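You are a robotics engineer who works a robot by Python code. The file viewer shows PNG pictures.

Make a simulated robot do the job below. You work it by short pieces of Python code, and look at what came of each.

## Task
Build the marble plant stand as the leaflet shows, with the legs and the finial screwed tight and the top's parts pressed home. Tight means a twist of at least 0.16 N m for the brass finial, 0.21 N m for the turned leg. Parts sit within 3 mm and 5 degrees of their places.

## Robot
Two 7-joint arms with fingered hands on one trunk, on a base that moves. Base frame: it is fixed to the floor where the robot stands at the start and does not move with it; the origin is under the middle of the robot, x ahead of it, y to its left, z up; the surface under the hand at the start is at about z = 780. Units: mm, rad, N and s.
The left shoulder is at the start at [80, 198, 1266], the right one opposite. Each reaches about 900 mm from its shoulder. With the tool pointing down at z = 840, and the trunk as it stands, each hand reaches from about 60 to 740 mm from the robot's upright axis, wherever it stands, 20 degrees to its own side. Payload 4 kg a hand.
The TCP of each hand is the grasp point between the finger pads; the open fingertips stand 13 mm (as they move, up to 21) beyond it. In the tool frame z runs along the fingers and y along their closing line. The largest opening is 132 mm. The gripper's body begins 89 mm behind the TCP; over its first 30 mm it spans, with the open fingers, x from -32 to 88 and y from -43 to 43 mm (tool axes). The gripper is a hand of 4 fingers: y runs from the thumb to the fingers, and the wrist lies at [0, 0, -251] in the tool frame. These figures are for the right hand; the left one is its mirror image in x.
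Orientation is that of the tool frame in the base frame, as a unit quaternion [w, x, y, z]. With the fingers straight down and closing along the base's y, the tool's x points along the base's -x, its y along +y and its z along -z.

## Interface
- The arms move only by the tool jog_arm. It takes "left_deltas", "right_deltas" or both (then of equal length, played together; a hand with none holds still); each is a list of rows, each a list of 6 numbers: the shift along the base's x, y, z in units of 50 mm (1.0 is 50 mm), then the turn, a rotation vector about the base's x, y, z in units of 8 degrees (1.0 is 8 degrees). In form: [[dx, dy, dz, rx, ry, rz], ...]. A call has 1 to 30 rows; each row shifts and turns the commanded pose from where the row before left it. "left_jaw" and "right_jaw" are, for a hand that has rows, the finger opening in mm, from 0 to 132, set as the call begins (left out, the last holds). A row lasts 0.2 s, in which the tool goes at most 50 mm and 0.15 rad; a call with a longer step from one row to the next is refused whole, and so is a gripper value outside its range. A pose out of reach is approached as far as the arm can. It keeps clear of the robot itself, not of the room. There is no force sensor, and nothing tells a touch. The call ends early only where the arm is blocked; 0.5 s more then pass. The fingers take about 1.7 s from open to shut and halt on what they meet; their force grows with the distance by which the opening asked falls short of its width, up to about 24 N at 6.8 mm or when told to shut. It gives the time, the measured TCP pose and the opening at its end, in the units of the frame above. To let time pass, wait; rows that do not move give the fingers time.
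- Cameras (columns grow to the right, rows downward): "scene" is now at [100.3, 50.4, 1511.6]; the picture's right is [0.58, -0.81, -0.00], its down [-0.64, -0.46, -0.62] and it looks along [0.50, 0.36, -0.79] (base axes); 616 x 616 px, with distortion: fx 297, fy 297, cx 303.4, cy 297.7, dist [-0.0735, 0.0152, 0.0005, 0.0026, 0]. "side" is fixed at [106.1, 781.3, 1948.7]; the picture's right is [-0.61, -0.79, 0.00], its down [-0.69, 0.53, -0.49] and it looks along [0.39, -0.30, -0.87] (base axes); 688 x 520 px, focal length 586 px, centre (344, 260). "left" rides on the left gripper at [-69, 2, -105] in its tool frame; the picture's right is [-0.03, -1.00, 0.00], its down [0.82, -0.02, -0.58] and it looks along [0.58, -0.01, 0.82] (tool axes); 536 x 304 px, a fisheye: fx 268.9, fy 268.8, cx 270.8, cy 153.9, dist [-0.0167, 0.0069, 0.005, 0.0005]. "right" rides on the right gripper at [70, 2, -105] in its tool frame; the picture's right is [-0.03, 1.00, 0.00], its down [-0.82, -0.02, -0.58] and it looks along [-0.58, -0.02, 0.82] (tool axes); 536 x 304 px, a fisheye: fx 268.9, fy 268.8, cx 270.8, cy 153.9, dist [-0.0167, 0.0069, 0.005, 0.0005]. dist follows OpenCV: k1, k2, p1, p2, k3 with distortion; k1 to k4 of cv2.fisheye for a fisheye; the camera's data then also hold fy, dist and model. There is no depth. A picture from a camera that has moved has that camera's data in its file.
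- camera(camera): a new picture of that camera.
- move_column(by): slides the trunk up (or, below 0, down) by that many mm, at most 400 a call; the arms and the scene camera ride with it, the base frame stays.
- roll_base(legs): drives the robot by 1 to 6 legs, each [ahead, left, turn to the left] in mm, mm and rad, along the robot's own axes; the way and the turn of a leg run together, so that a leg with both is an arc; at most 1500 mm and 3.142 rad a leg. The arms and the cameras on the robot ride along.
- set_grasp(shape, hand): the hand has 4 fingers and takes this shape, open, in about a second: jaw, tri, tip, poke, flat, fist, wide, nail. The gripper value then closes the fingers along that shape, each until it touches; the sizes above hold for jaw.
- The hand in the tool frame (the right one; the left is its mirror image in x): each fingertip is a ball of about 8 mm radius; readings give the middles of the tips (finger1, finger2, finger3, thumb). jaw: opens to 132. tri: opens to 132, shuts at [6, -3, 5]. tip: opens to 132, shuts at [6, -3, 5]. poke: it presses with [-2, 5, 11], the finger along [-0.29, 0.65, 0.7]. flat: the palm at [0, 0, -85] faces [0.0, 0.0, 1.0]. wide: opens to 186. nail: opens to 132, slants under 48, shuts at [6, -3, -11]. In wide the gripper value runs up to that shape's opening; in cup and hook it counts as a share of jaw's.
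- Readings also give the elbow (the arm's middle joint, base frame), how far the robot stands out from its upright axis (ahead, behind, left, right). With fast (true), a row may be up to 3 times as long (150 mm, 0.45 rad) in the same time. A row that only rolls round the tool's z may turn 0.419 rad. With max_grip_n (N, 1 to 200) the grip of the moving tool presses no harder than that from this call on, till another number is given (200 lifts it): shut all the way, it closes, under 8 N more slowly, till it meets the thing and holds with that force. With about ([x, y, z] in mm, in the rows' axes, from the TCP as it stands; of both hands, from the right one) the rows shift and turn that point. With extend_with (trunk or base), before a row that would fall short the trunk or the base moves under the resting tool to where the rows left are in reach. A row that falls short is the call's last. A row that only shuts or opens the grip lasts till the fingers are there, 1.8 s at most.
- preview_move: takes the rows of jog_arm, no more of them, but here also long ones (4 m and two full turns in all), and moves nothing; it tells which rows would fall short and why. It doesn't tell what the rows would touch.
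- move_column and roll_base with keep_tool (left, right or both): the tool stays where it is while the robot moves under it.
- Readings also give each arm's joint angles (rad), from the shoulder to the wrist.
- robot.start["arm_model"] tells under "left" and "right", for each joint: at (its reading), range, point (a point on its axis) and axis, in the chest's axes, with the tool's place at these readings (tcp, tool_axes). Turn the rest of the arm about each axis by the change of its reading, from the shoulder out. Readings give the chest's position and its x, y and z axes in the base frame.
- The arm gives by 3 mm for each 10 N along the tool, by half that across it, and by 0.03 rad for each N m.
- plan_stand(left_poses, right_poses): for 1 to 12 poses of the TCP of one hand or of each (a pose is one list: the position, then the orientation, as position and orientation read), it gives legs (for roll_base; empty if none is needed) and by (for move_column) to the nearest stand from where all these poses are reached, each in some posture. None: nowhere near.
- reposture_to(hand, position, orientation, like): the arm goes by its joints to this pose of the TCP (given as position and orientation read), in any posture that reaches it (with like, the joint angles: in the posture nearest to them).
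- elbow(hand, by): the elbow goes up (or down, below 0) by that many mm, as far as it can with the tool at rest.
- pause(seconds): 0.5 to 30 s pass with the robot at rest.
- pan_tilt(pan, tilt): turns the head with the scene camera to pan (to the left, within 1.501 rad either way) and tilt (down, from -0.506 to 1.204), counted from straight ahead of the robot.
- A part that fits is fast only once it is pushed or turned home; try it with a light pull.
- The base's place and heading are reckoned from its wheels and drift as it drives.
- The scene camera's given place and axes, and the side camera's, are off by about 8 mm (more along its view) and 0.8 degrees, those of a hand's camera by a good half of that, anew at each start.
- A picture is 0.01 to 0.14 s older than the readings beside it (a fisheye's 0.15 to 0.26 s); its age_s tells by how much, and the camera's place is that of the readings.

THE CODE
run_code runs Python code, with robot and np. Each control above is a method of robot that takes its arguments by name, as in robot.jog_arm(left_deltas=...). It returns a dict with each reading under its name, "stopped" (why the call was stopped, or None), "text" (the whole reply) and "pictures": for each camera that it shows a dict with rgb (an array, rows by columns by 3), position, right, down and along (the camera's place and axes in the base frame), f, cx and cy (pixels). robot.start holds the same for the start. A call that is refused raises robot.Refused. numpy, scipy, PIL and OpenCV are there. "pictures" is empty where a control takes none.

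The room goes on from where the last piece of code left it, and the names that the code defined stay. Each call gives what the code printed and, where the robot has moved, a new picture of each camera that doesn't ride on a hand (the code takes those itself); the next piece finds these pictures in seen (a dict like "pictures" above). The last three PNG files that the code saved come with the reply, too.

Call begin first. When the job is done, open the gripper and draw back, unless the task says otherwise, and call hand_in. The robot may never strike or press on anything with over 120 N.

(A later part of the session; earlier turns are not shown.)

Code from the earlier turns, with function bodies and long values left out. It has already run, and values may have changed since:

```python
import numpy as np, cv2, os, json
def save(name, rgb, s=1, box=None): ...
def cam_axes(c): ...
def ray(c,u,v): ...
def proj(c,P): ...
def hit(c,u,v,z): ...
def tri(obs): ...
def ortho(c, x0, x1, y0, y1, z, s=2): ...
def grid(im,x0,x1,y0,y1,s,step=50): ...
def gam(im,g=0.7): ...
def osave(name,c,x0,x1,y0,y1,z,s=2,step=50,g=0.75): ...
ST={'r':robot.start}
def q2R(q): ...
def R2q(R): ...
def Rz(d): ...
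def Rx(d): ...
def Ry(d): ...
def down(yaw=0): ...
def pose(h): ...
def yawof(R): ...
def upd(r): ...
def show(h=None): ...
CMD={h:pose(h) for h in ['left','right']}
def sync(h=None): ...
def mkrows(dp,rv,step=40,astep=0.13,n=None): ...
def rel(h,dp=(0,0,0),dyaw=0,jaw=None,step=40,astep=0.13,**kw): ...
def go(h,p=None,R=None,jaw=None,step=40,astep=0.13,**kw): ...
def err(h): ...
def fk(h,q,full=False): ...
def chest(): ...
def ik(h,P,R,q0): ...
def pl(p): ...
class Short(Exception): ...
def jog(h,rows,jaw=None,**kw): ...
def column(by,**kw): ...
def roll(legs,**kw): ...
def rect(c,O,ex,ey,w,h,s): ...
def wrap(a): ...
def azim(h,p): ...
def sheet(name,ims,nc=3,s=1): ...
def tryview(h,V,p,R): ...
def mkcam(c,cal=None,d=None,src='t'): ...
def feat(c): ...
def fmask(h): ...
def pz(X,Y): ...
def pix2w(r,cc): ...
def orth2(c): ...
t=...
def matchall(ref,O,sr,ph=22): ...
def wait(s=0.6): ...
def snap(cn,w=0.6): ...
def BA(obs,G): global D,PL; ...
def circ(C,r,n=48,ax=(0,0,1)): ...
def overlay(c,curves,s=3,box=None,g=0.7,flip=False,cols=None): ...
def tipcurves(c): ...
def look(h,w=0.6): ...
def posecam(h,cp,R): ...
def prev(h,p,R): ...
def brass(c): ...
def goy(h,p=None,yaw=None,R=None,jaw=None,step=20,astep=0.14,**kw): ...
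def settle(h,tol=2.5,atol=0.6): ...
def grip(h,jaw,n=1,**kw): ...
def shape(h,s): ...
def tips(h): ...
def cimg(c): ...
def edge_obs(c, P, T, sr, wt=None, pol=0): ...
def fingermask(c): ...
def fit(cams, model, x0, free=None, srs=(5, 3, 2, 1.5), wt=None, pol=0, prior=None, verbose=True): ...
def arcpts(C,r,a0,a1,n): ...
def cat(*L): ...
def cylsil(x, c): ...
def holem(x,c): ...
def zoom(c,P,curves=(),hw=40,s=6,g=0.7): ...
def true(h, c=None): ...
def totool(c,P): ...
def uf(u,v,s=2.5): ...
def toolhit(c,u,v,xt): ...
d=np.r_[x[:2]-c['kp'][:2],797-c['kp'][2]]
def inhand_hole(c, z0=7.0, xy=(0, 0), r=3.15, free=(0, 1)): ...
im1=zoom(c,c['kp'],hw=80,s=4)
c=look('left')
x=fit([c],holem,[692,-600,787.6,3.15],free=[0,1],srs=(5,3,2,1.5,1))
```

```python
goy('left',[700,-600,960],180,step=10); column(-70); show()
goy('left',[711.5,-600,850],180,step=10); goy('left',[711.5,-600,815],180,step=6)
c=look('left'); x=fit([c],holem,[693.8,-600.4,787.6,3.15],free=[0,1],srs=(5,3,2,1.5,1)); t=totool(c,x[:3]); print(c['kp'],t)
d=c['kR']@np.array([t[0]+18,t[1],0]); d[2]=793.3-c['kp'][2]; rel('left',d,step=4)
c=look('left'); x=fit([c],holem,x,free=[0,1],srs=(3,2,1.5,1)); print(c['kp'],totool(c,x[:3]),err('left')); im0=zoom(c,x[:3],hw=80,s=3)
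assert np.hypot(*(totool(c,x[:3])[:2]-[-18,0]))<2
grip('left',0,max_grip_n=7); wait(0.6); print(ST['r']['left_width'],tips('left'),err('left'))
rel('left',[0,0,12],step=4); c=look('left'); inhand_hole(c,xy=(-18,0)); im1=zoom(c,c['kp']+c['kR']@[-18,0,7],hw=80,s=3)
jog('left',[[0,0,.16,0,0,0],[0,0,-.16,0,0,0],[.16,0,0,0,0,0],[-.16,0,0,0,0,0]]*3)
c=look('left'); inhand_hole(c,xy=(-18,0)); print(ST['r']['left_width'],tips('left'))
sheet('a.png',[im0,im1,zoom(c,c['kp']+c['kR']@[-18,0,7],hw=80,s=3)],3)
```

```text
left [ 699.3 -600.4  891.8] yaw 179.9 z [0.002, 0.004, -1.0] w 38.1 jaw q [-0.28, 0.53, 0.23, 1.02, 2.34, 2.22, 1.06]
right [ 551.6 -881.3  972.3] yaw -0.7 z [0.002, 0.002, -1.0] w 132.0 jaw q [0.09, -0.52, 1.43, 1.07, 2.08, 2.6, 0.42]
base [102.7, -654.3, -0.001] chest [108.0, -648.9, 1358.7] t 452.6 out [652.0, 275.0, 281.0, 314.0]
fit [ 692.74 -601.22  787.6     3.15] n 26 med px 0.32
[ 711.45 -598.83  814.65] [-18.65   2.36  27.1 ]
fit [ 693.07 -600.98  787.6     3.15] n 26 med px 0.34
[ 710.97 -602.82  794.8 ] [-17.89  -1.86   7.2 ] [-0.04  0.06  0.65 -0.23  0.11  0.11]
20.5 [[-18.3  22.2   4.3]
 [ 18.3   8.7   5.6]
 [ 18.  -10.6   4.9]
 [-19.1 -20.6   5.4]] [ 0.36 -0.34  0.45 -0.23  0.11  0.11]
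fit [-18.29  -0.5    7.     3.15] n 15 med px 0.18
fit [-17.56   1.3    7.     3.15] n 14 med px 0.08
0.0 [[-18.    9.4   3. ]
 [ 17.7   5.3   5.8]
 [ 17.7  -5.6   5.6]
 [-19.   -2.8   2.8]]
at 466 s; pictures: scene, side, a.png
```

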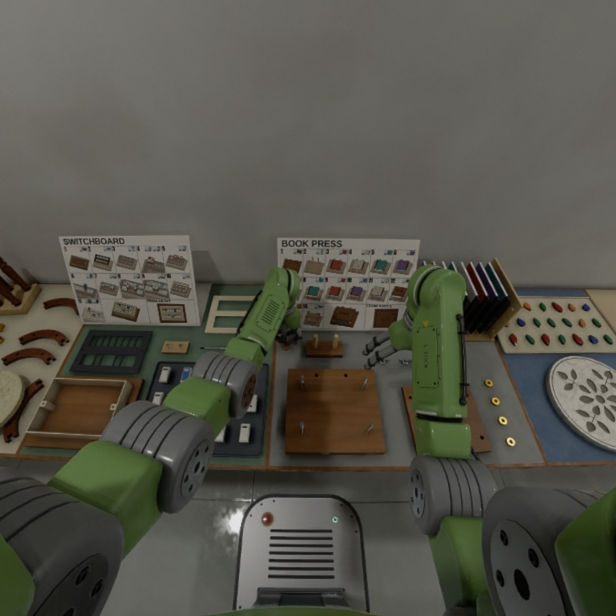

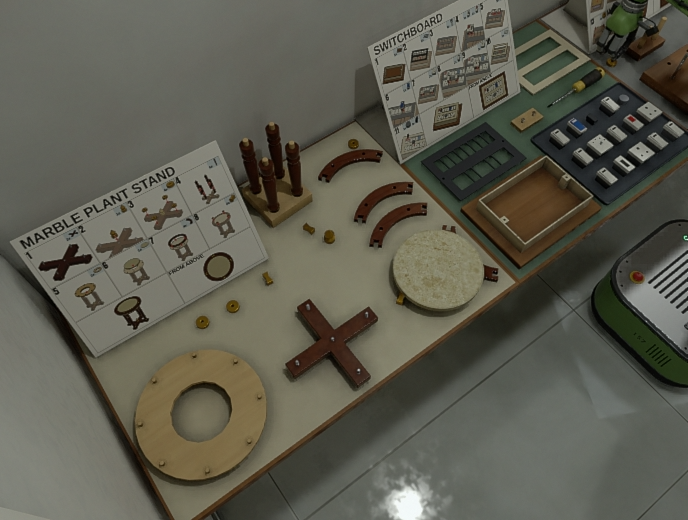

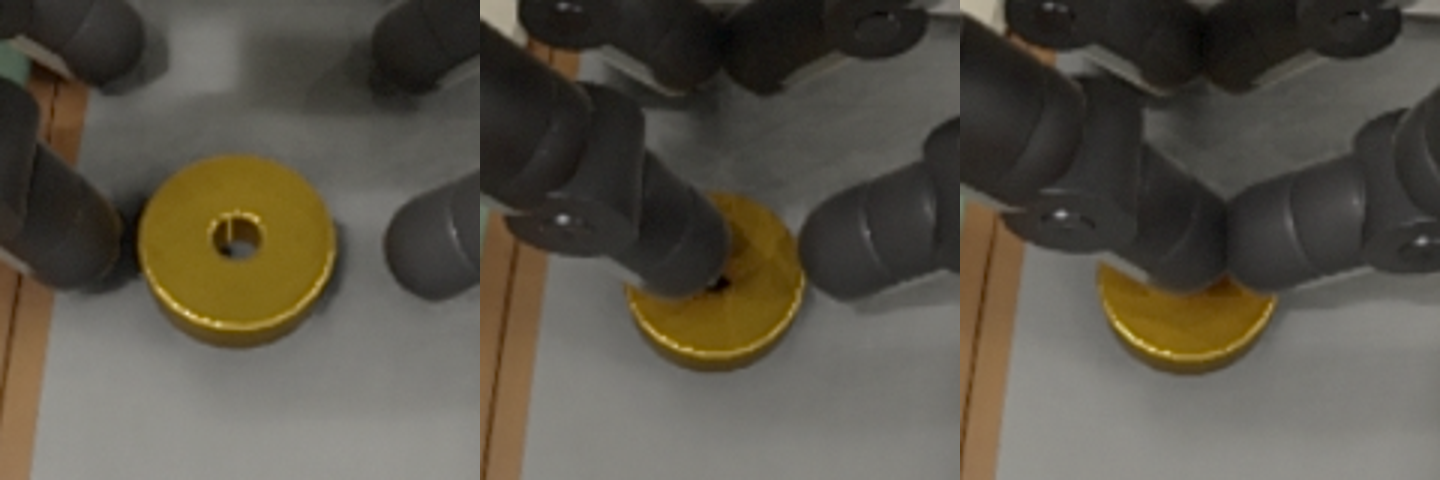

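```python
rel('left',[0,0,10],jaw=40,step=5,max_grip_n=200); wait(0.8)
goy('left',[680,-590,900],180,step=10); goy('left',[640,-585,905],180,jaw=132,step=10); wait(1.2)
c=look('left')
ims=[grid(gam(ortho(c,560,780,-700,-480,z,3.2)),560,780,-700,-480,3.2,20) for z in (786,801)]
sheet('a.png',ims,2)
```

```text
at 473 s; pictures: scene, side, a.png
```

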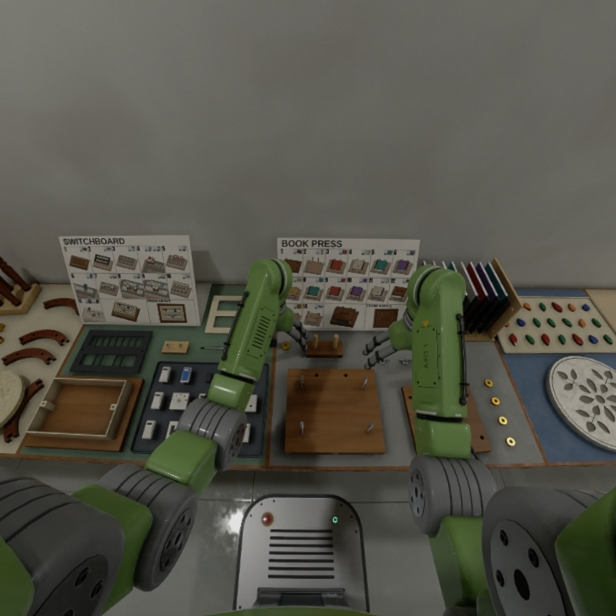

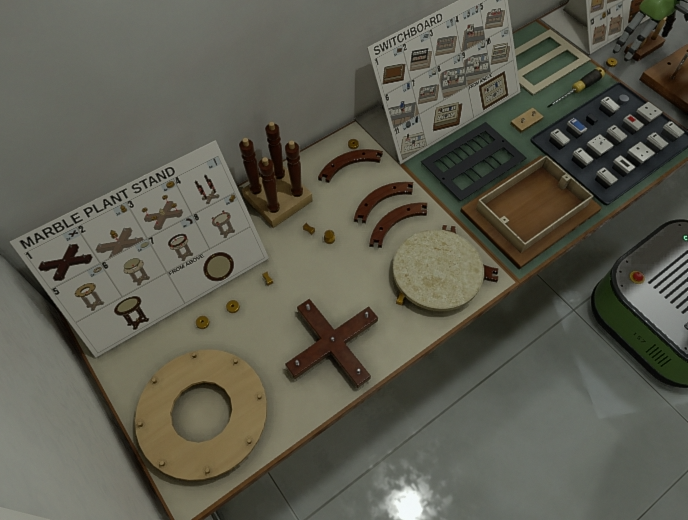

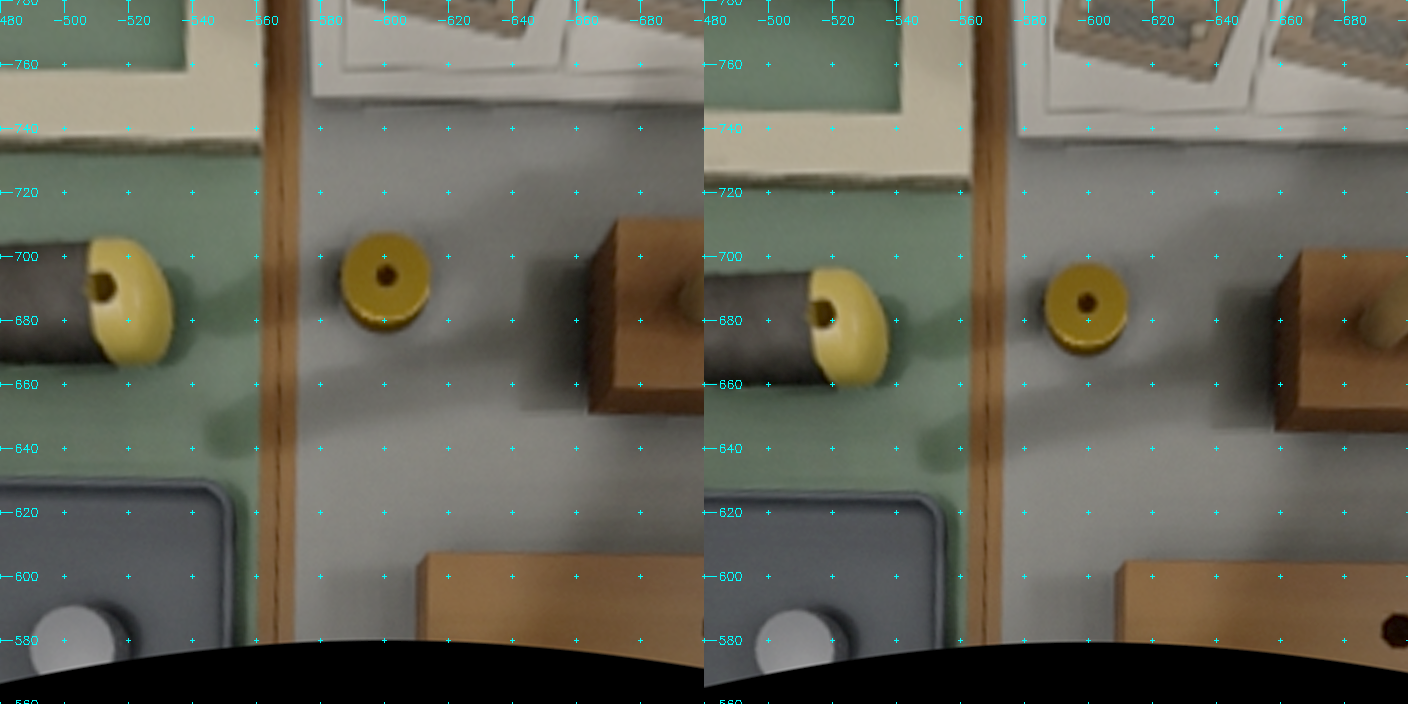

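```python
grip('left',30); goy('left',[693,-600,890],180,step=10); goy('left',[693,-600,815],180,step=8)
c=look('left'); x=fit([c],holem,[693,-600.5,787.6,3.15],free=[0,1],srs=(5,3,2,1.5,1)); t=totool(c,x[:3]); print(c['kp'],t)
d=np.r_[x[:2]-c['kp'][:2],795.2-c['kp'][2]]; rel('left',d,step=4); grip('left',12); rel('left',[-13,0,0],step=2); grip('left',30)
rel('left',[0,0,20],step=5); rel('left',[0,0,85],step=10)
goy('left',[660,-600,900],90); shape('left','nail'); grip('left',40); wait(0.4)
goy('left',[682,-618,830],90,step=8)
c=look('left'); x=fit([c],holem,[682,-600.4,787.6,3.15],free=[0,1],srs=(6,4,2,1.5,1)); print(c['kp'],totool(c,x[:3]))
save('a.png',overlay(c,[circ([x[0],x[1],788],14),circ(x[:3],3.15)],2.5,flip=True))
```

```text
fit [ 693.55 -601.    787.6     3.15] n 26 med px 0.32
[ 694.61 -601.22  813.74] [-0.95 -0.22 26.15]
Traceback (most recent call last):
  File "code46", line 6, in <module>
    goy('left',[660,-600,900],90); shape('left','nail'); grip('left',40); wait(0.4)
                                                                          ~~~~^^^^^
  File "code18", line 2, in wait
    def wait(s=0.6): return upd(robot.pause(seconds=s))
                                ~~~~~~~~~~~^^^^^^^^^^^
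Refused: 0.4 is not a number from 0.5 to 30
at 496 s; pictures: scene, side
```

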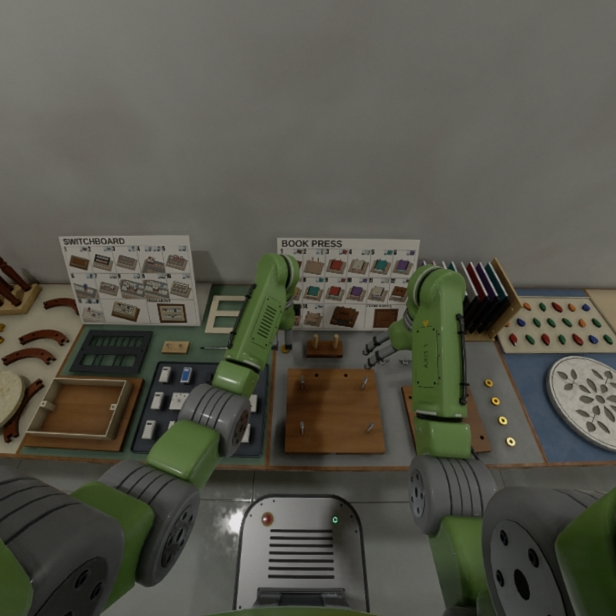

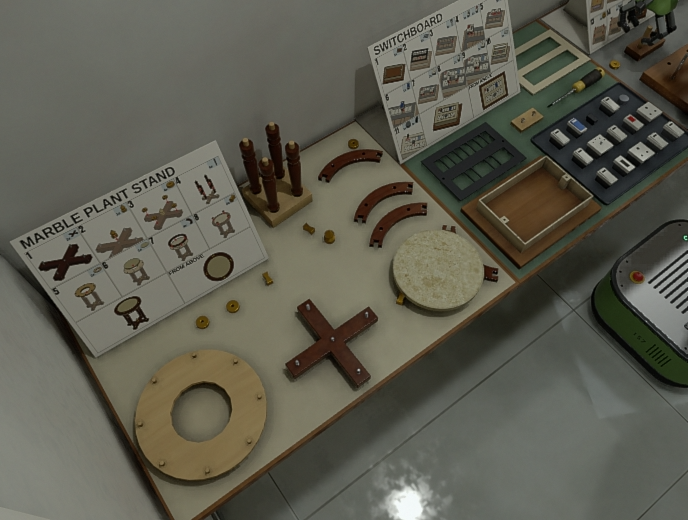

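```python
def wait(s=0.6): return upd(robot.pause(seconds=max(0.5,s)))
goy('left',[682,-618,820],90,step=8)
c=look('left'); x=fit([c],holem,[682,-600.4,787.6,3.15],free=[0,1],srs=(6,4,2,1.5,1)); print(c['kp'],totool(c,x[:3]))
save('a.png',overlay(c,[circ([x[0],x[1],788],14),circ(x[:3],3.15)],2.5,flip=True))
```

```text
fit [ 681.6  -601.36  787.6     3.15] n 26 med px 0.38
[ 681.92 -618.48  819.16] [-17.01   0.05  31.61]
at 499 s; pictures: scene, side, a.png
```

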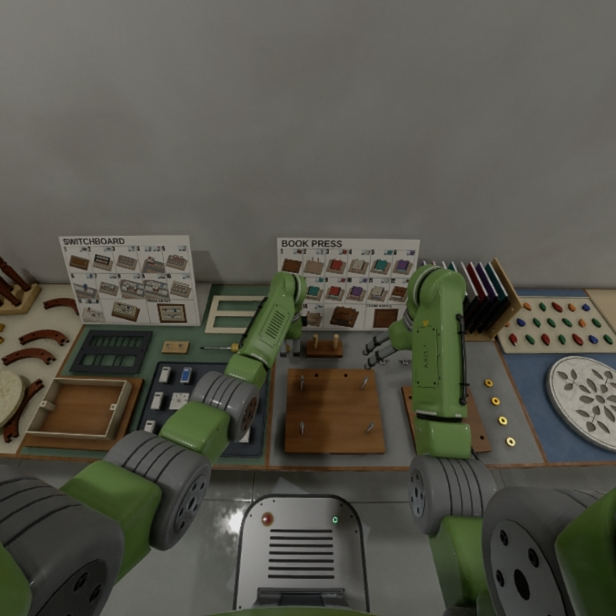

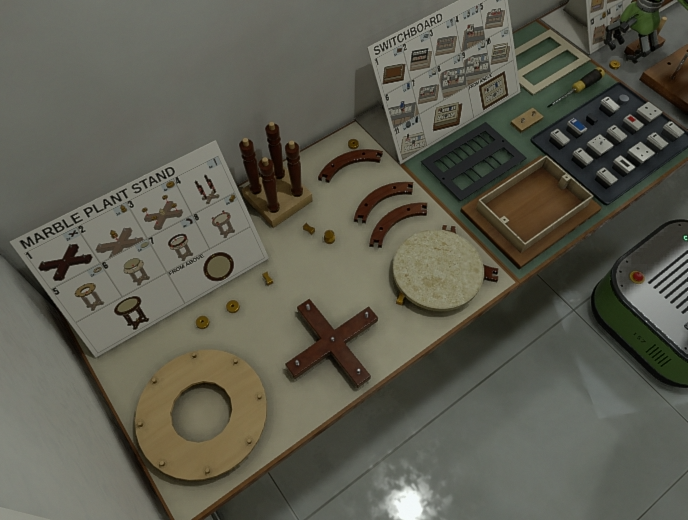

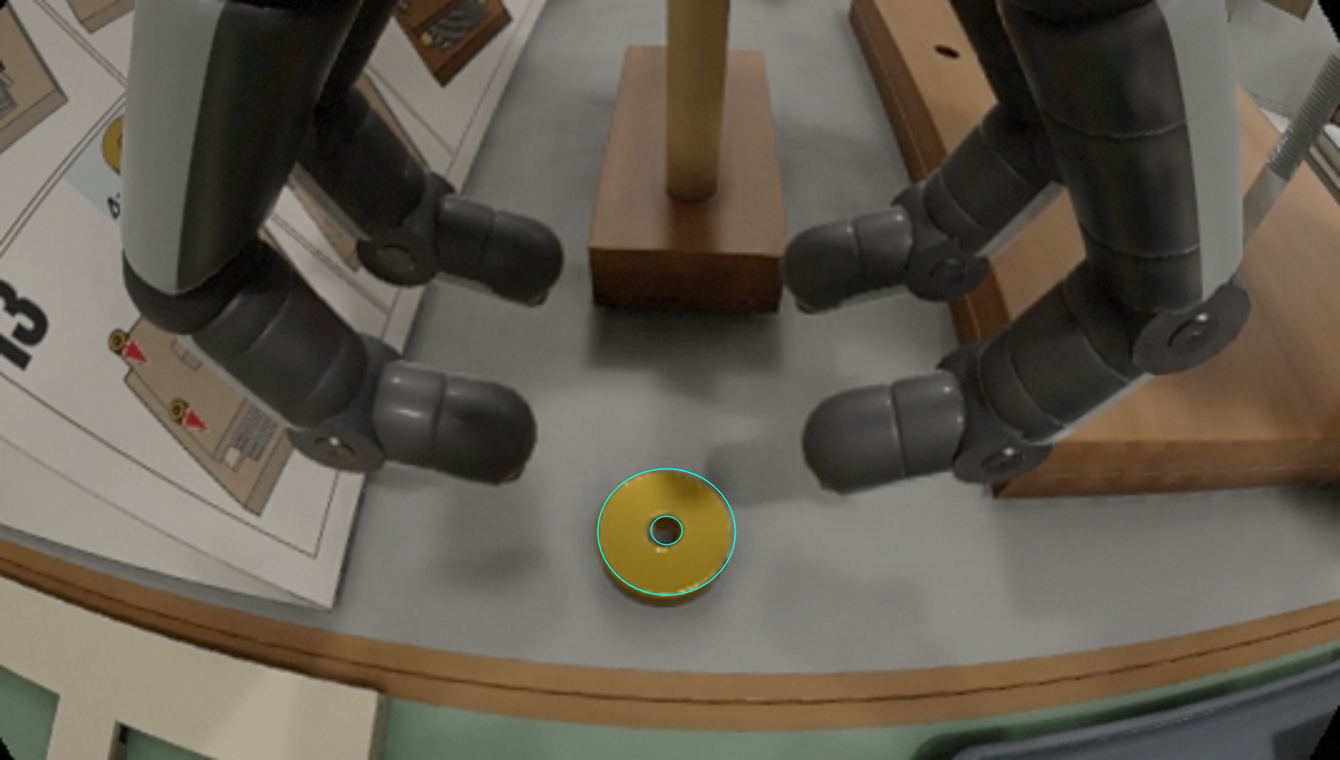

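```python
t=totool(c,x[:3]); d=c['kR']@np.array([t[0]+18,t[1],0]); d[2]=783-c['kp'][2]; rel('left',d,step=4)
for i in range(5):
    c=look('left'); print(c['kp'],CMD['left'][0][2],tips('left')[:,2])
    if c['kp'][2]-CMD['left'][0][2]>2.0 or i==4: break
    rel('left',[0,0,-1.5])
x=fit([c],holem,x,free=[0,1],srs=(3,2,1.5,1)); print(totool(c,x[:3]))
save('a.png',overlay(c,[circ([x[0],x[1],788],14),circ(x[:3],3.15)],2.5,flip=True))
```

```text
[ 681.71 -618.17  782.59] 783.842214204757 [-11.1 -11.2 -11.2 -10.2]
[ 681.56 -618.44  781.48] 782.342214204757 [-11.1 -11.2 -11.2 -10.2]
[ 681.23 -618.18  779.42] 780.842214204757 [-11.1 -11.2 -11.2 -10.2]
[ 682.96 -617.28  777.86] 779.342214204757 [-11.1 -11.2 -11.2 -10.2]
[ 681.88 -618.45  777.22] 777.842214204757 [-11.1 -11.2 -11.2 -10.2]
fit [ 681.52 -600.36  787.6     3.15] n 24 med px 0.29
[-18.13   0.36 -10.33]
at 506 s; pictures: scene, side, a.png
```

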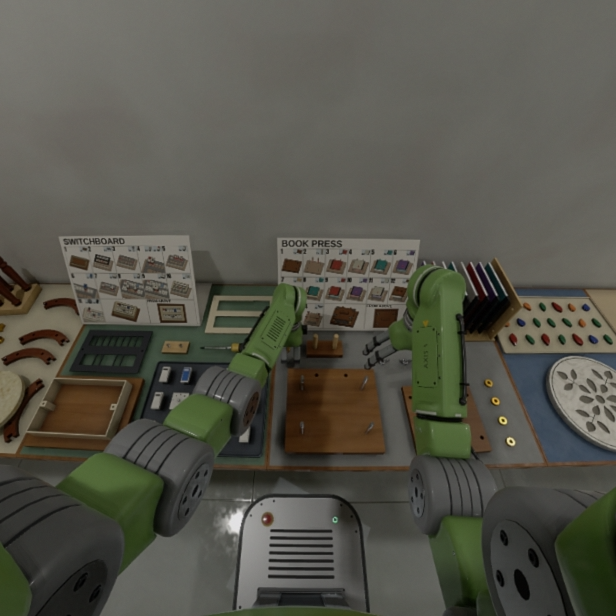

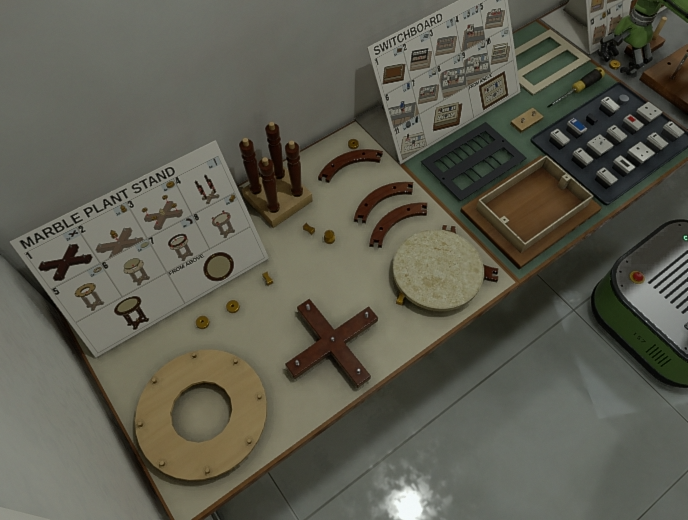

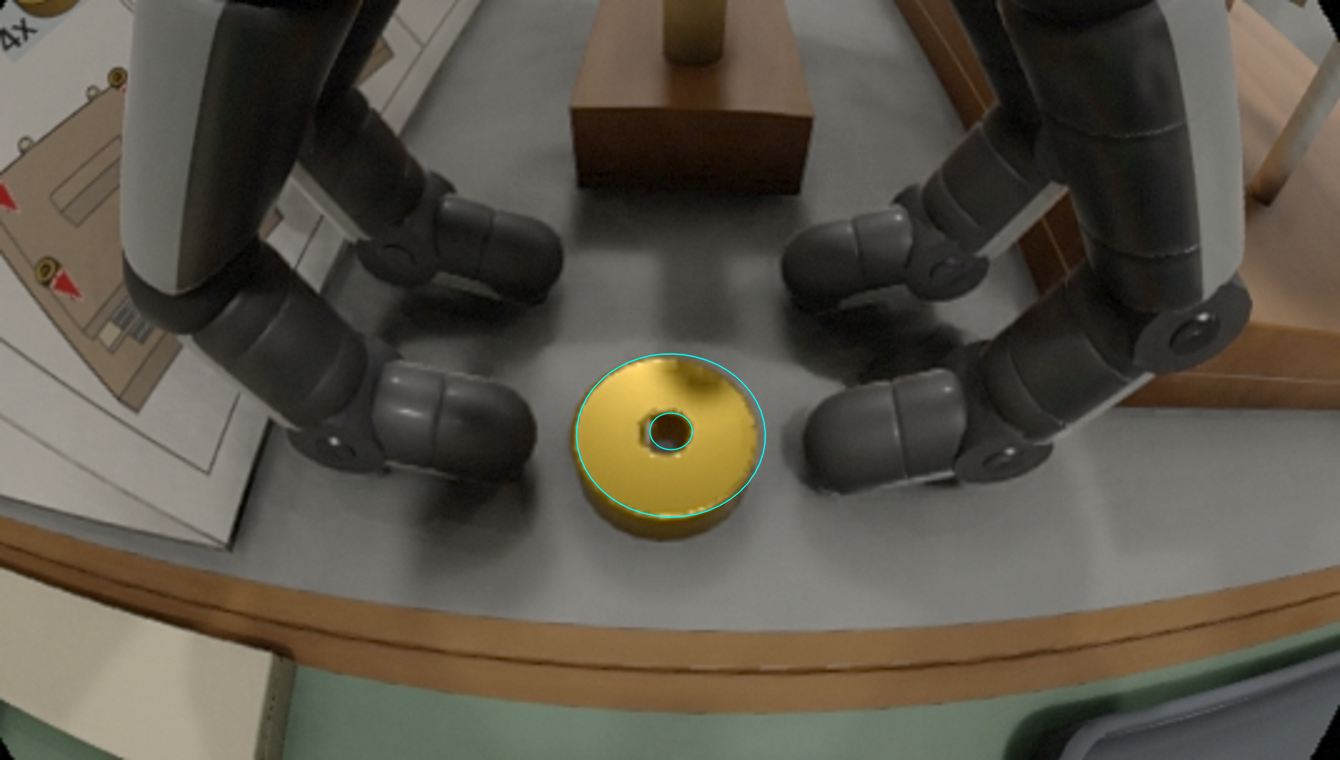

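```python
rel('left',[0,0,-0.7]); grip('left',0,max_grip_n=5); wait(0.8); print(ST['r']['left_width'],tips('left'),err('left'))
Z=lambda c:zoom(c,c['kp']+c['kR']@[-18,0,-8],hw=80,s=3)
im0=Z(look('left'))
rel('left',[0,0,12],step=6); c=look('left'); inhand_hole(c,-10.3,xy=(-18,0)); im1=Z(c)
jog('left',[[0,0,.16,0,0,0],[0,0,-.16,0,0,0],[0,.16,0,0,0,0],[0,-.16,0,0,0,0]]*3)
wait(4); c=look('left'); inhand_hole(c,-10.3,xy=(-18,0)); print(ST['r']['left_width'],tips('left'))
sheet('a.png',[im0,im1,Z(c)],3)
```

```text
16.4 [[-18.3  19.1 -11. ]
 [ 18.4   9.1 -11.3]
 [ 18.   -7.4 -11.8]
 [-19.  -22.6 -11. ]] [ 0.04 -0.71 -0.54  0.16 -0.    0.  ]
fit [-19.68   0.46 -10.3    3.15] n 25 med px 0.29
fit [-20.02   0.77 -10.3    3.15] n 26 med px 0.32
10.4 [[-18.5  18.9  -9.5]
 [ 18.7   5.7 -10.4]
 [ 18.1  -7.  -10.5]
 [-19.4 -19.2 -11. ]]
at 518 s; pictures: scene, side, a.png
```

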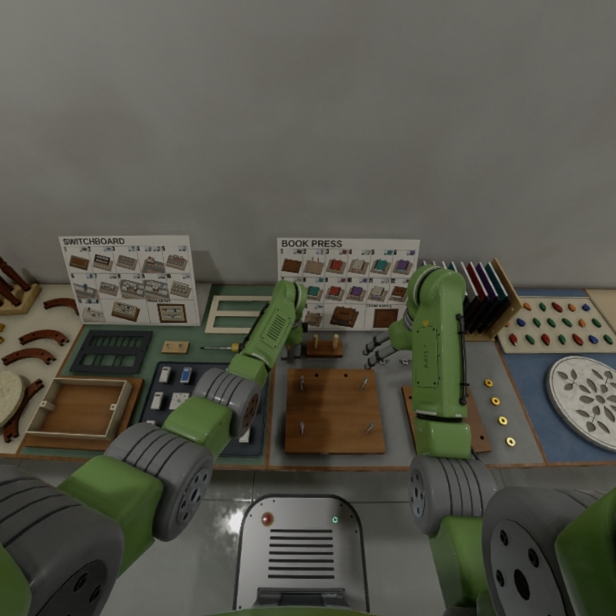

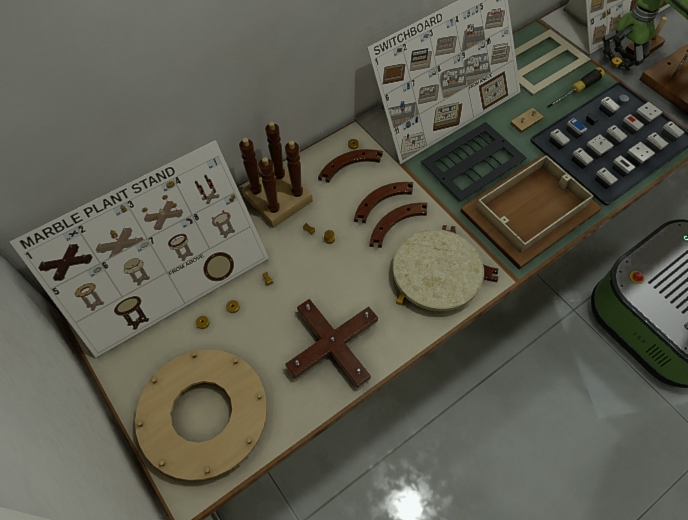

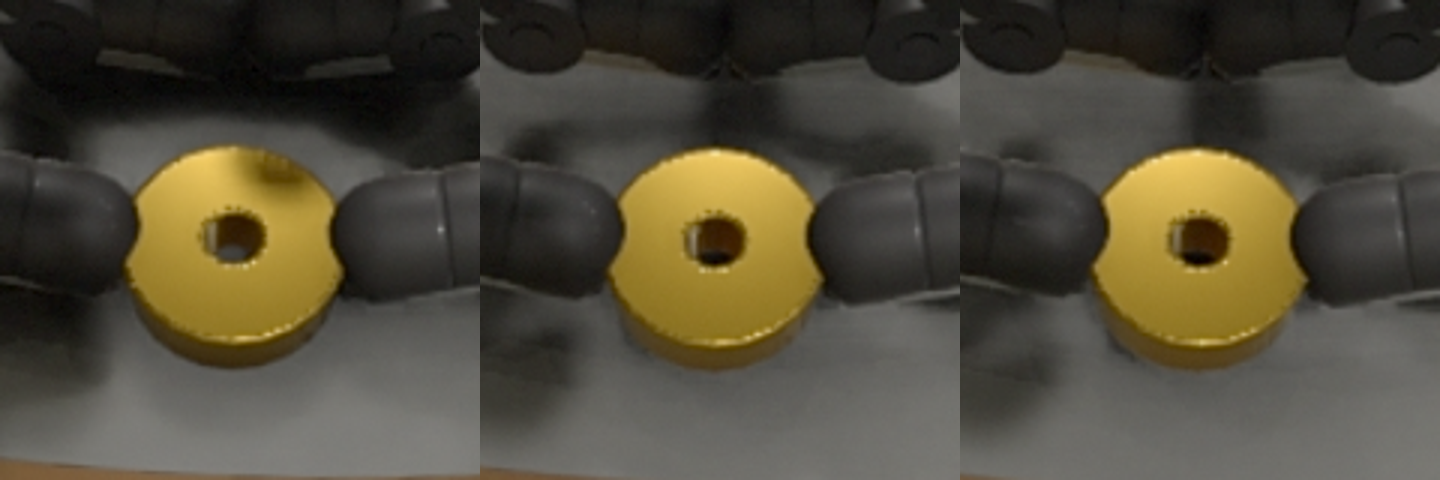

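```python
rel('left',[0,0,40],step=8); goy('left',[640,-590,900],90,step=10); goy('left',[590,-480,960],150,step=15)
c=look('left'); inhand_hole(c,-10.3,xy=(-20,0.5))
roll([[-45,1110,0]]); show()
c=look('left'); inhand_hole(c,-10.3,xy=(-20,0.5)); save('a.png',overlay(c,[],2.5,flip=True))
```

```text
fit [-20.5   -0.23 -10.3    3.15] n 25 med px 0.34
left [566.2 634.6 957.5] yaw 149.3 z [-0.001, -0.004, -1.0] w 10.0 nail q [-0.06, -0.18, 0.93, 1.26, 1.98, 2.72, -0.04]
right [520.1 232.9 973.5] yaw -1.7 z [-0.002, 0.0, -1.0] w 132.0 jaw q [0.09, -0.48, 1.32, 1.13, 2.09, 2.58, 0.44]
base [79.7, 470.2, -0.021] chest [80.1, 474.0, 1374.2] t 530.5 out [543.0, 275.0, 275.0, 312.0]
fit [-19.69   0.02 -10.3    3.15] n 21 med px 0.18
at 531 s; pictures: scene, side, a.png
```

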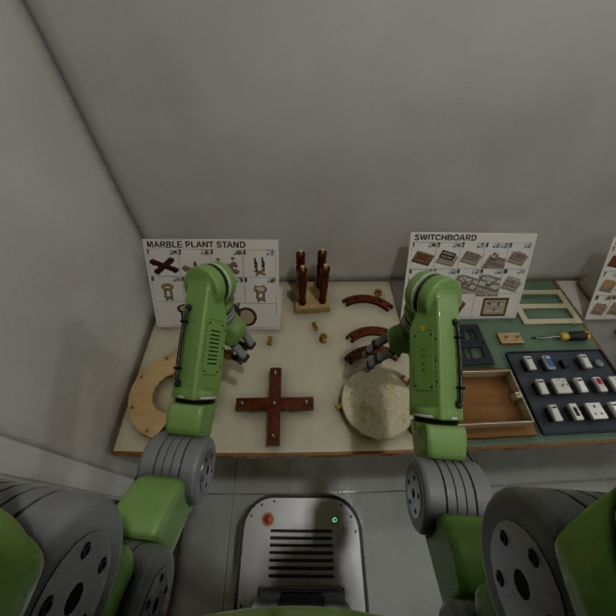

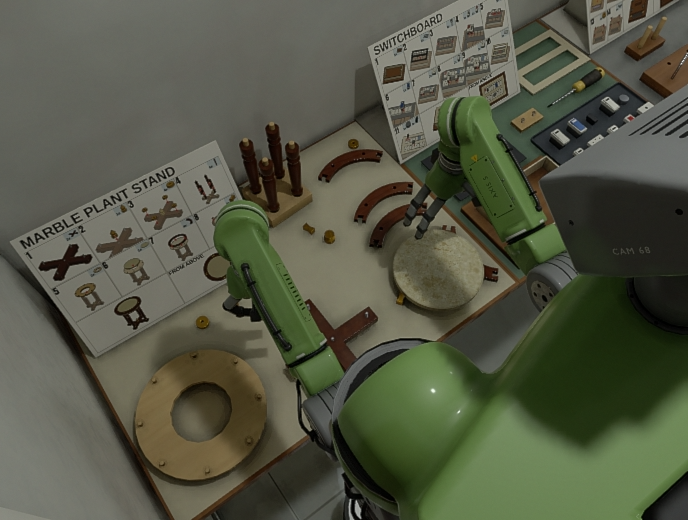

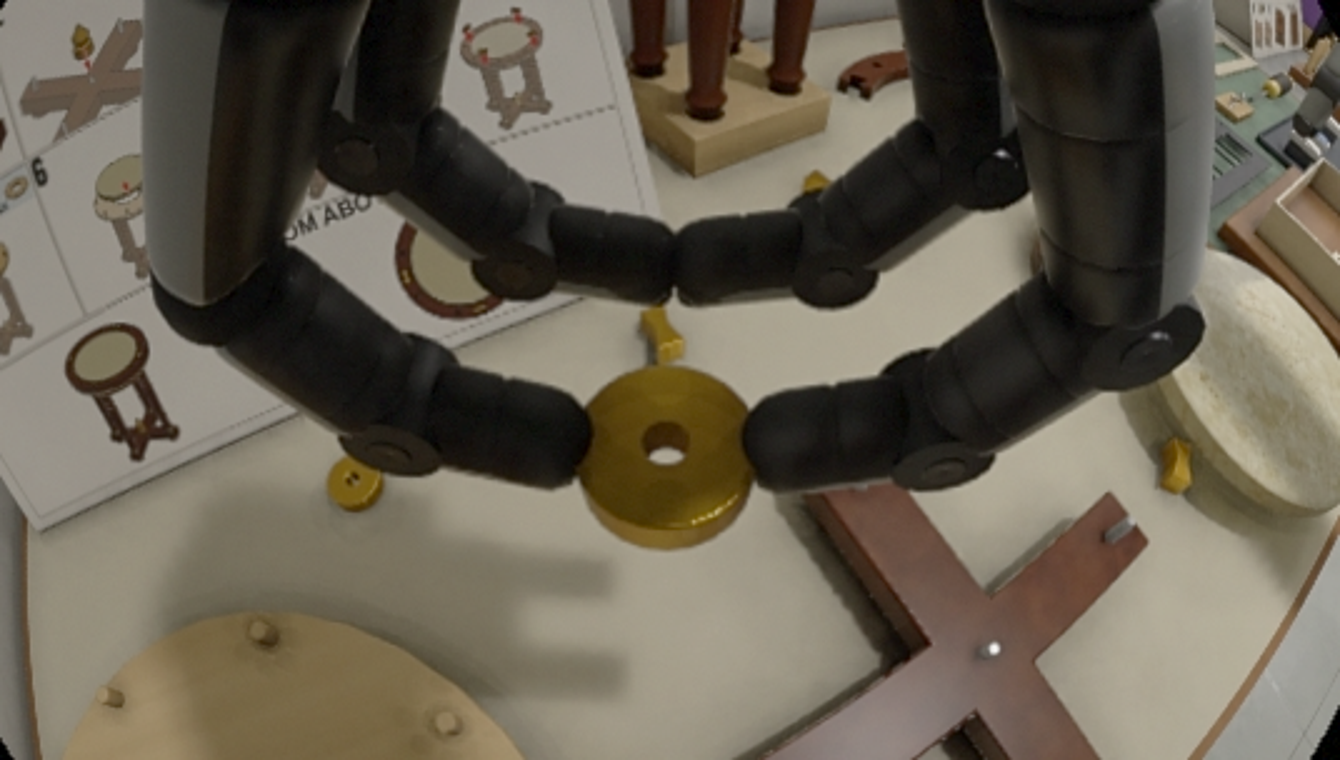

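```python
print('centre stud',hit(c,*uf(992,648),820),'collar1',hit(c,*uf(354,480),788))
goy('left',[618,622,860],180,step=12)
c=look('left'); osave('a.png',c,520,760,480,780,785,3,20)
```

```text
centre stud [481.28 539.25 820.  ] collar1 [687.78 731.64 788.  ]
at 534 s; pictures: scene, side, a.png
```

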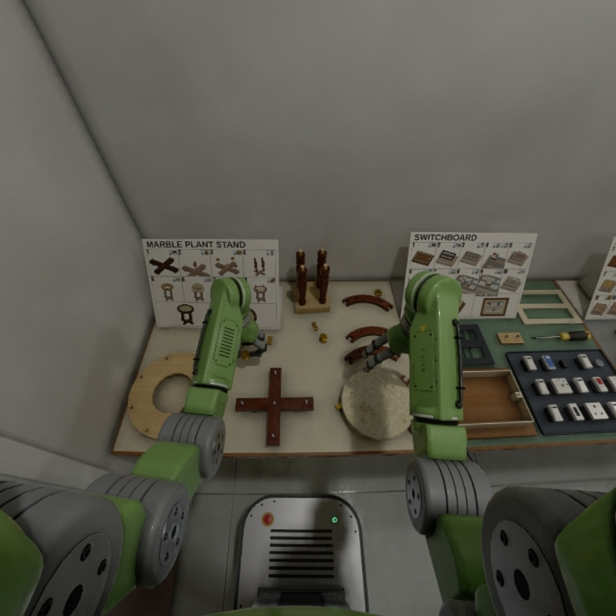

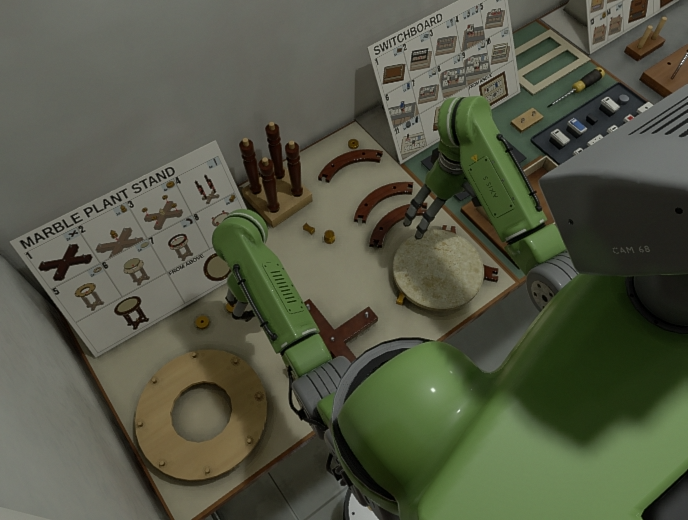

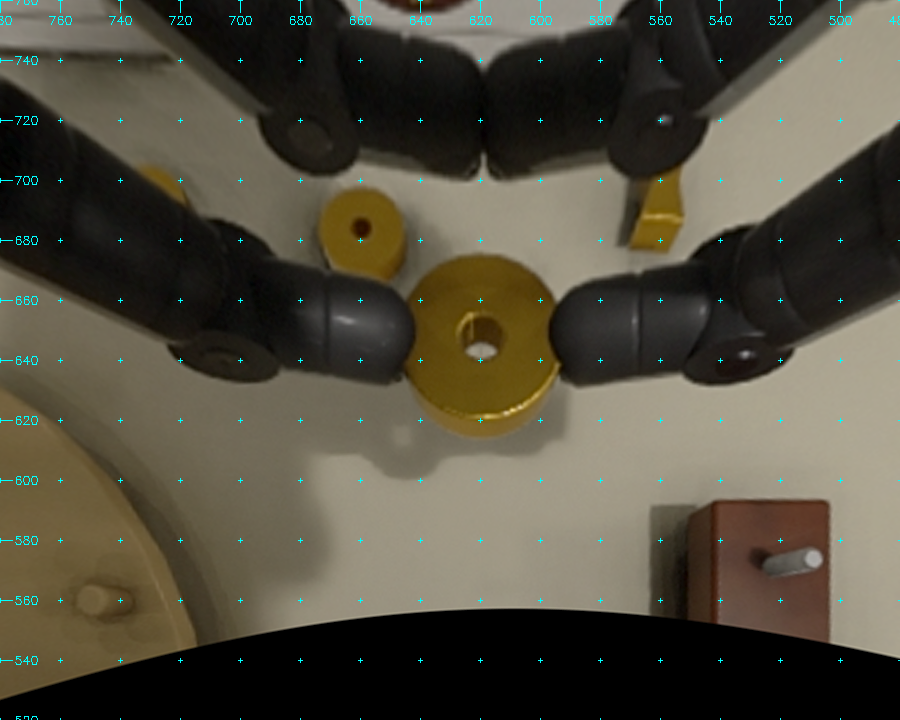

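```python
goy('left',[618,637,800],180,step=8); c=look('left'); rel('left',[0,0,778.0-c['kp'][2]],step=3); c=look('left'); print(c['kp'])
grip('left',40); rel('left',[0,0,20],step=5); c=look('left'); im0=gam(c['rgb'])[::-1,::-1]
rel('left',[0,0,90],step=12); shape('left','jaw'); grip('left',132,max_grip_n=200)
goy('right',[520,130,975],0)
X=[]
for p,y in [([470,540,920],180),([490,560,900],90),([500,530,900],0),([480,525,900],260)]:
    goy('left',p,y,step=15); X.append(look('left'))
sheet('a.png',[im0]+[gam(c['rgb'])[::-1,::-1] for c in X],2,1.3)
```

```text
[616.95 634.24 777.05]
at 567 s; pictures: scene, side, a.png
```

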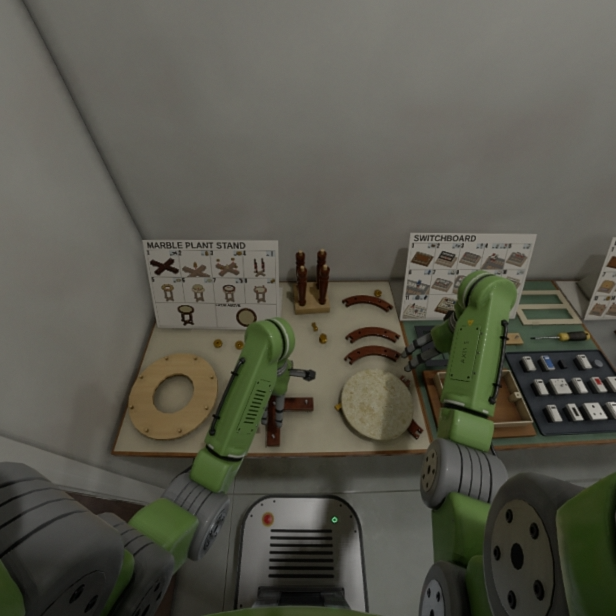

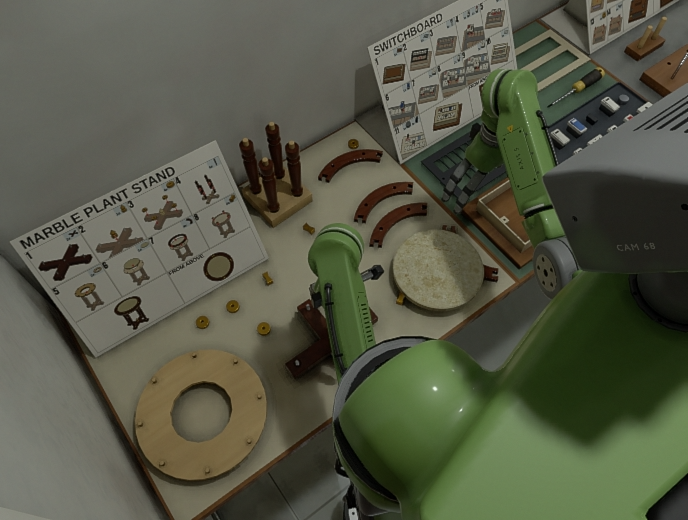

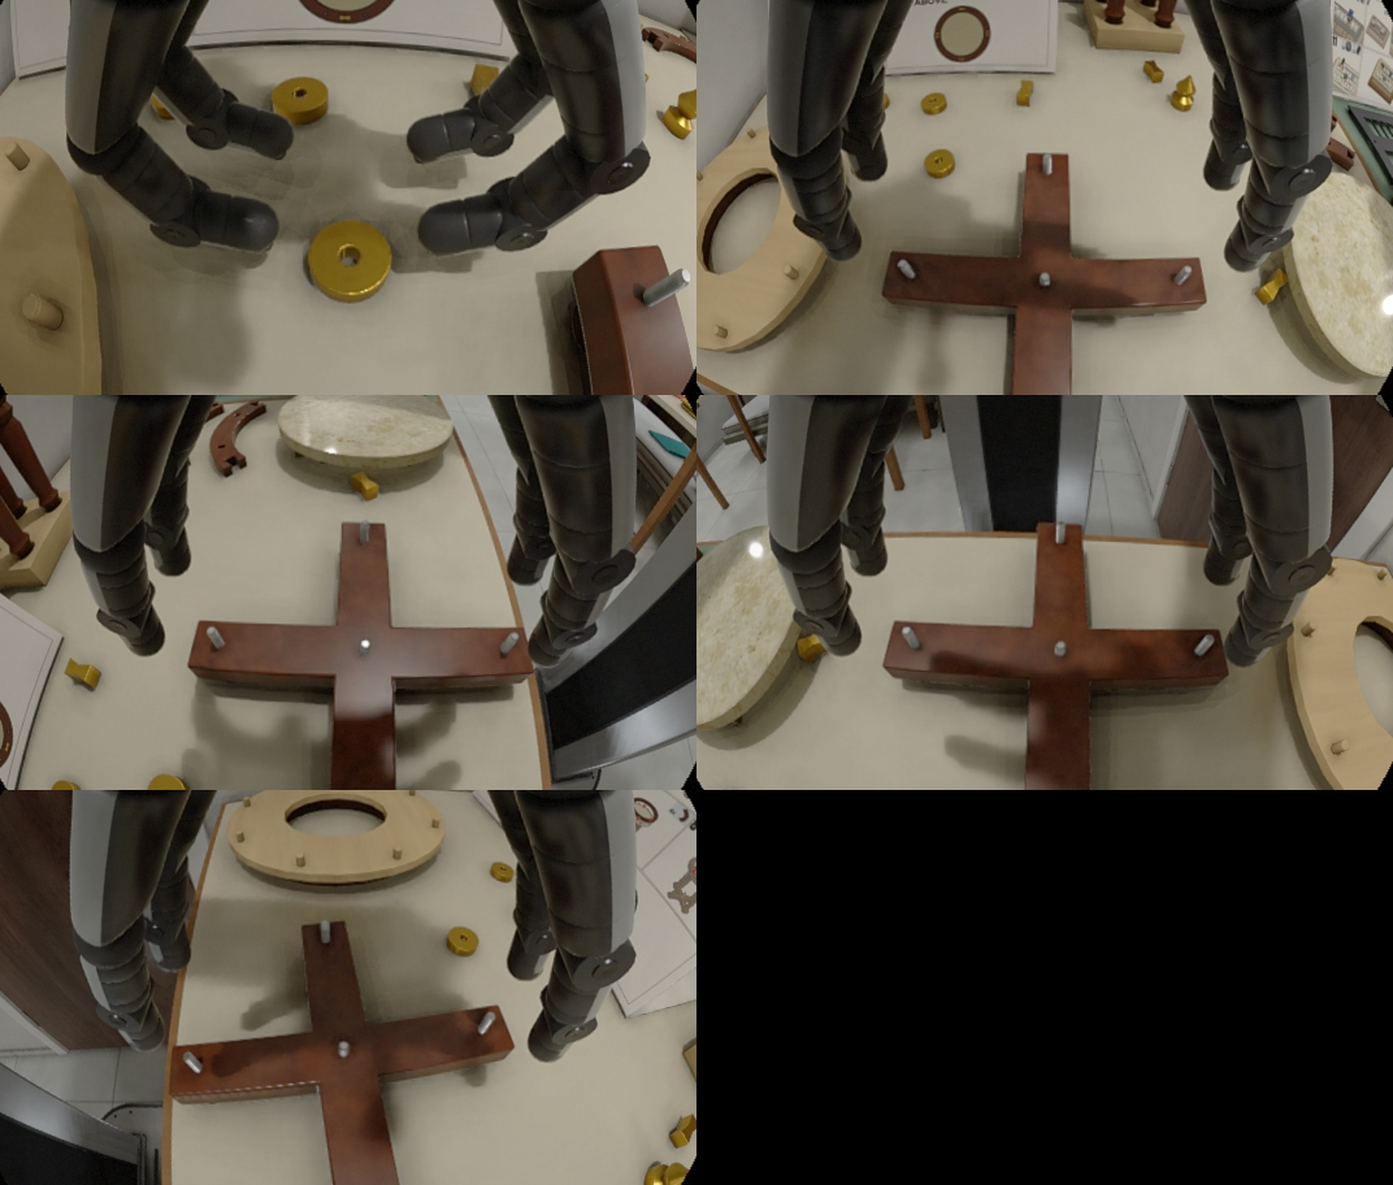

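```python
def seg(A,B,n,m=0.0):
    A=np.array(A,float);B=np.array(B,float); L=np.linalg.norm(B-A); t=np.linspace(m/L,1-m/L,n)[:,None]
    return A+(B-A)*t,np.tile((B-A)/L,(n,1))
def crosspoly(x):
    L,w=x[4],x[5]; P=[]
    for k in range(4):
        R=Rz(x[3]+90*k); P+=[R@[w,-w,0],R@[L,-w,0],R@[L,w,0]]
    return np.array(P)+x[:3]
def crossm(x,c,x_vis=None):
    P=crosspoly(x); out=[]; key='_vis'
    if key not in c:
        c[key]=[np.cross(P[(i+1)%12]-P[i],[0,0,1])@(c['position']-P[i])>0 for i in range(12)]
    for i in range(12):
        A,B=P[i],P[(i+1)%12]; dz=np.array([0,0,x[6] if c[key][i] else 0])
        out.append(seg(A-dz,B-dz,6 if i%3==1 else 10,4 if i%3==1 else 8))
    return cat(*out)
WR=(0.2,0.6,0.2)
xc=fit(X,crossm,[480,533,810,0,111,18,20],srs=(8,5,3,2,1.5),wt=WR)
def studs(x,r=92): return [x[:3]+Rz(x[3]+90*k)@[r,0,0] for k in range(4)]
def studm(x,c):
    # x: cx,cy,zbase,h,r ; the two flanks and the far half of the tip
    v=c['position']-x[:3]; a=np.arctan2(v[1],v[0]); n=np.array([-np.sin(a),np.cos(a),0])*x[4]; h=np.array([0,0,x[3]])
    return cat(seg(x[:3]+n,x[:3]+n+h,6,1),seg(x[:3]-n,x[:3]-n+h,6,1),arcpts(x[:3]+h,x[4]-0.3,a+2,a+2*np.pi-2,6))
ims=[]
for k,P in enumerate(studs(xc)+[xc[:3]]):
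    cams=[c for c in X if 8<proj(c,P)[1]<296 and fingermask(c)[int(proj(c,P)[1]),int(proj(c,P)[0])]==0]
    s=fit(cams,studm,[*P,18 if k<4 else 10,3],free=[0,1,3],srs=(3,2,1.5),wt=(-1,0.3,0.9)); print(k,len(cams),s[:2]-P[:2],np.linalg.norm(s[:2]-xc[:2]))
    ims+= [zoom(c,P+[0,0,8],[circ(s[:3],3),circ(s[:3]+[0,0,s[3]],3)],hw=20,s=6) for c in cams[:2]]
sheet('a.png',ims,5)
save('b.png',overlay(X[0],[np.vstack([crosspoly(xc),crosspoly(xc)[:1]])],2.5,flip=True))
```

```text
fit [480.2  536.88 807.17   0.03 108.93  16.91  16.98] n 334 med px 0.37
fit [569.02 537.15 807.17  19.31   3.  ] n 57 med px 0.20
0 3 [-3.18  0.23] 88.81998197361938
fit [480.19 624.27 807.17  20.32   3.  ] n 57 med px 0.34
1 3 [ 0.04 -4.61] 87.39272075565184
fit [391.14 536.31 807.17  18.4    3.  ] n 51 med px 0.32
2 3 [ 2.94 -0.53] 89.0597007304389
fit [481.08 447.75 807.17  20.95   3.  ] n 49 med px 0.32
3 3 [0.84 2.87] 89.13386055258276
fit [479.7  536.26 807.17   9.05   3.  ] n 67 med px 0.32
4 4 [-0.49 -0.62] 0.7919038965143895
at 567 s; pictures: a.png, b.png
```

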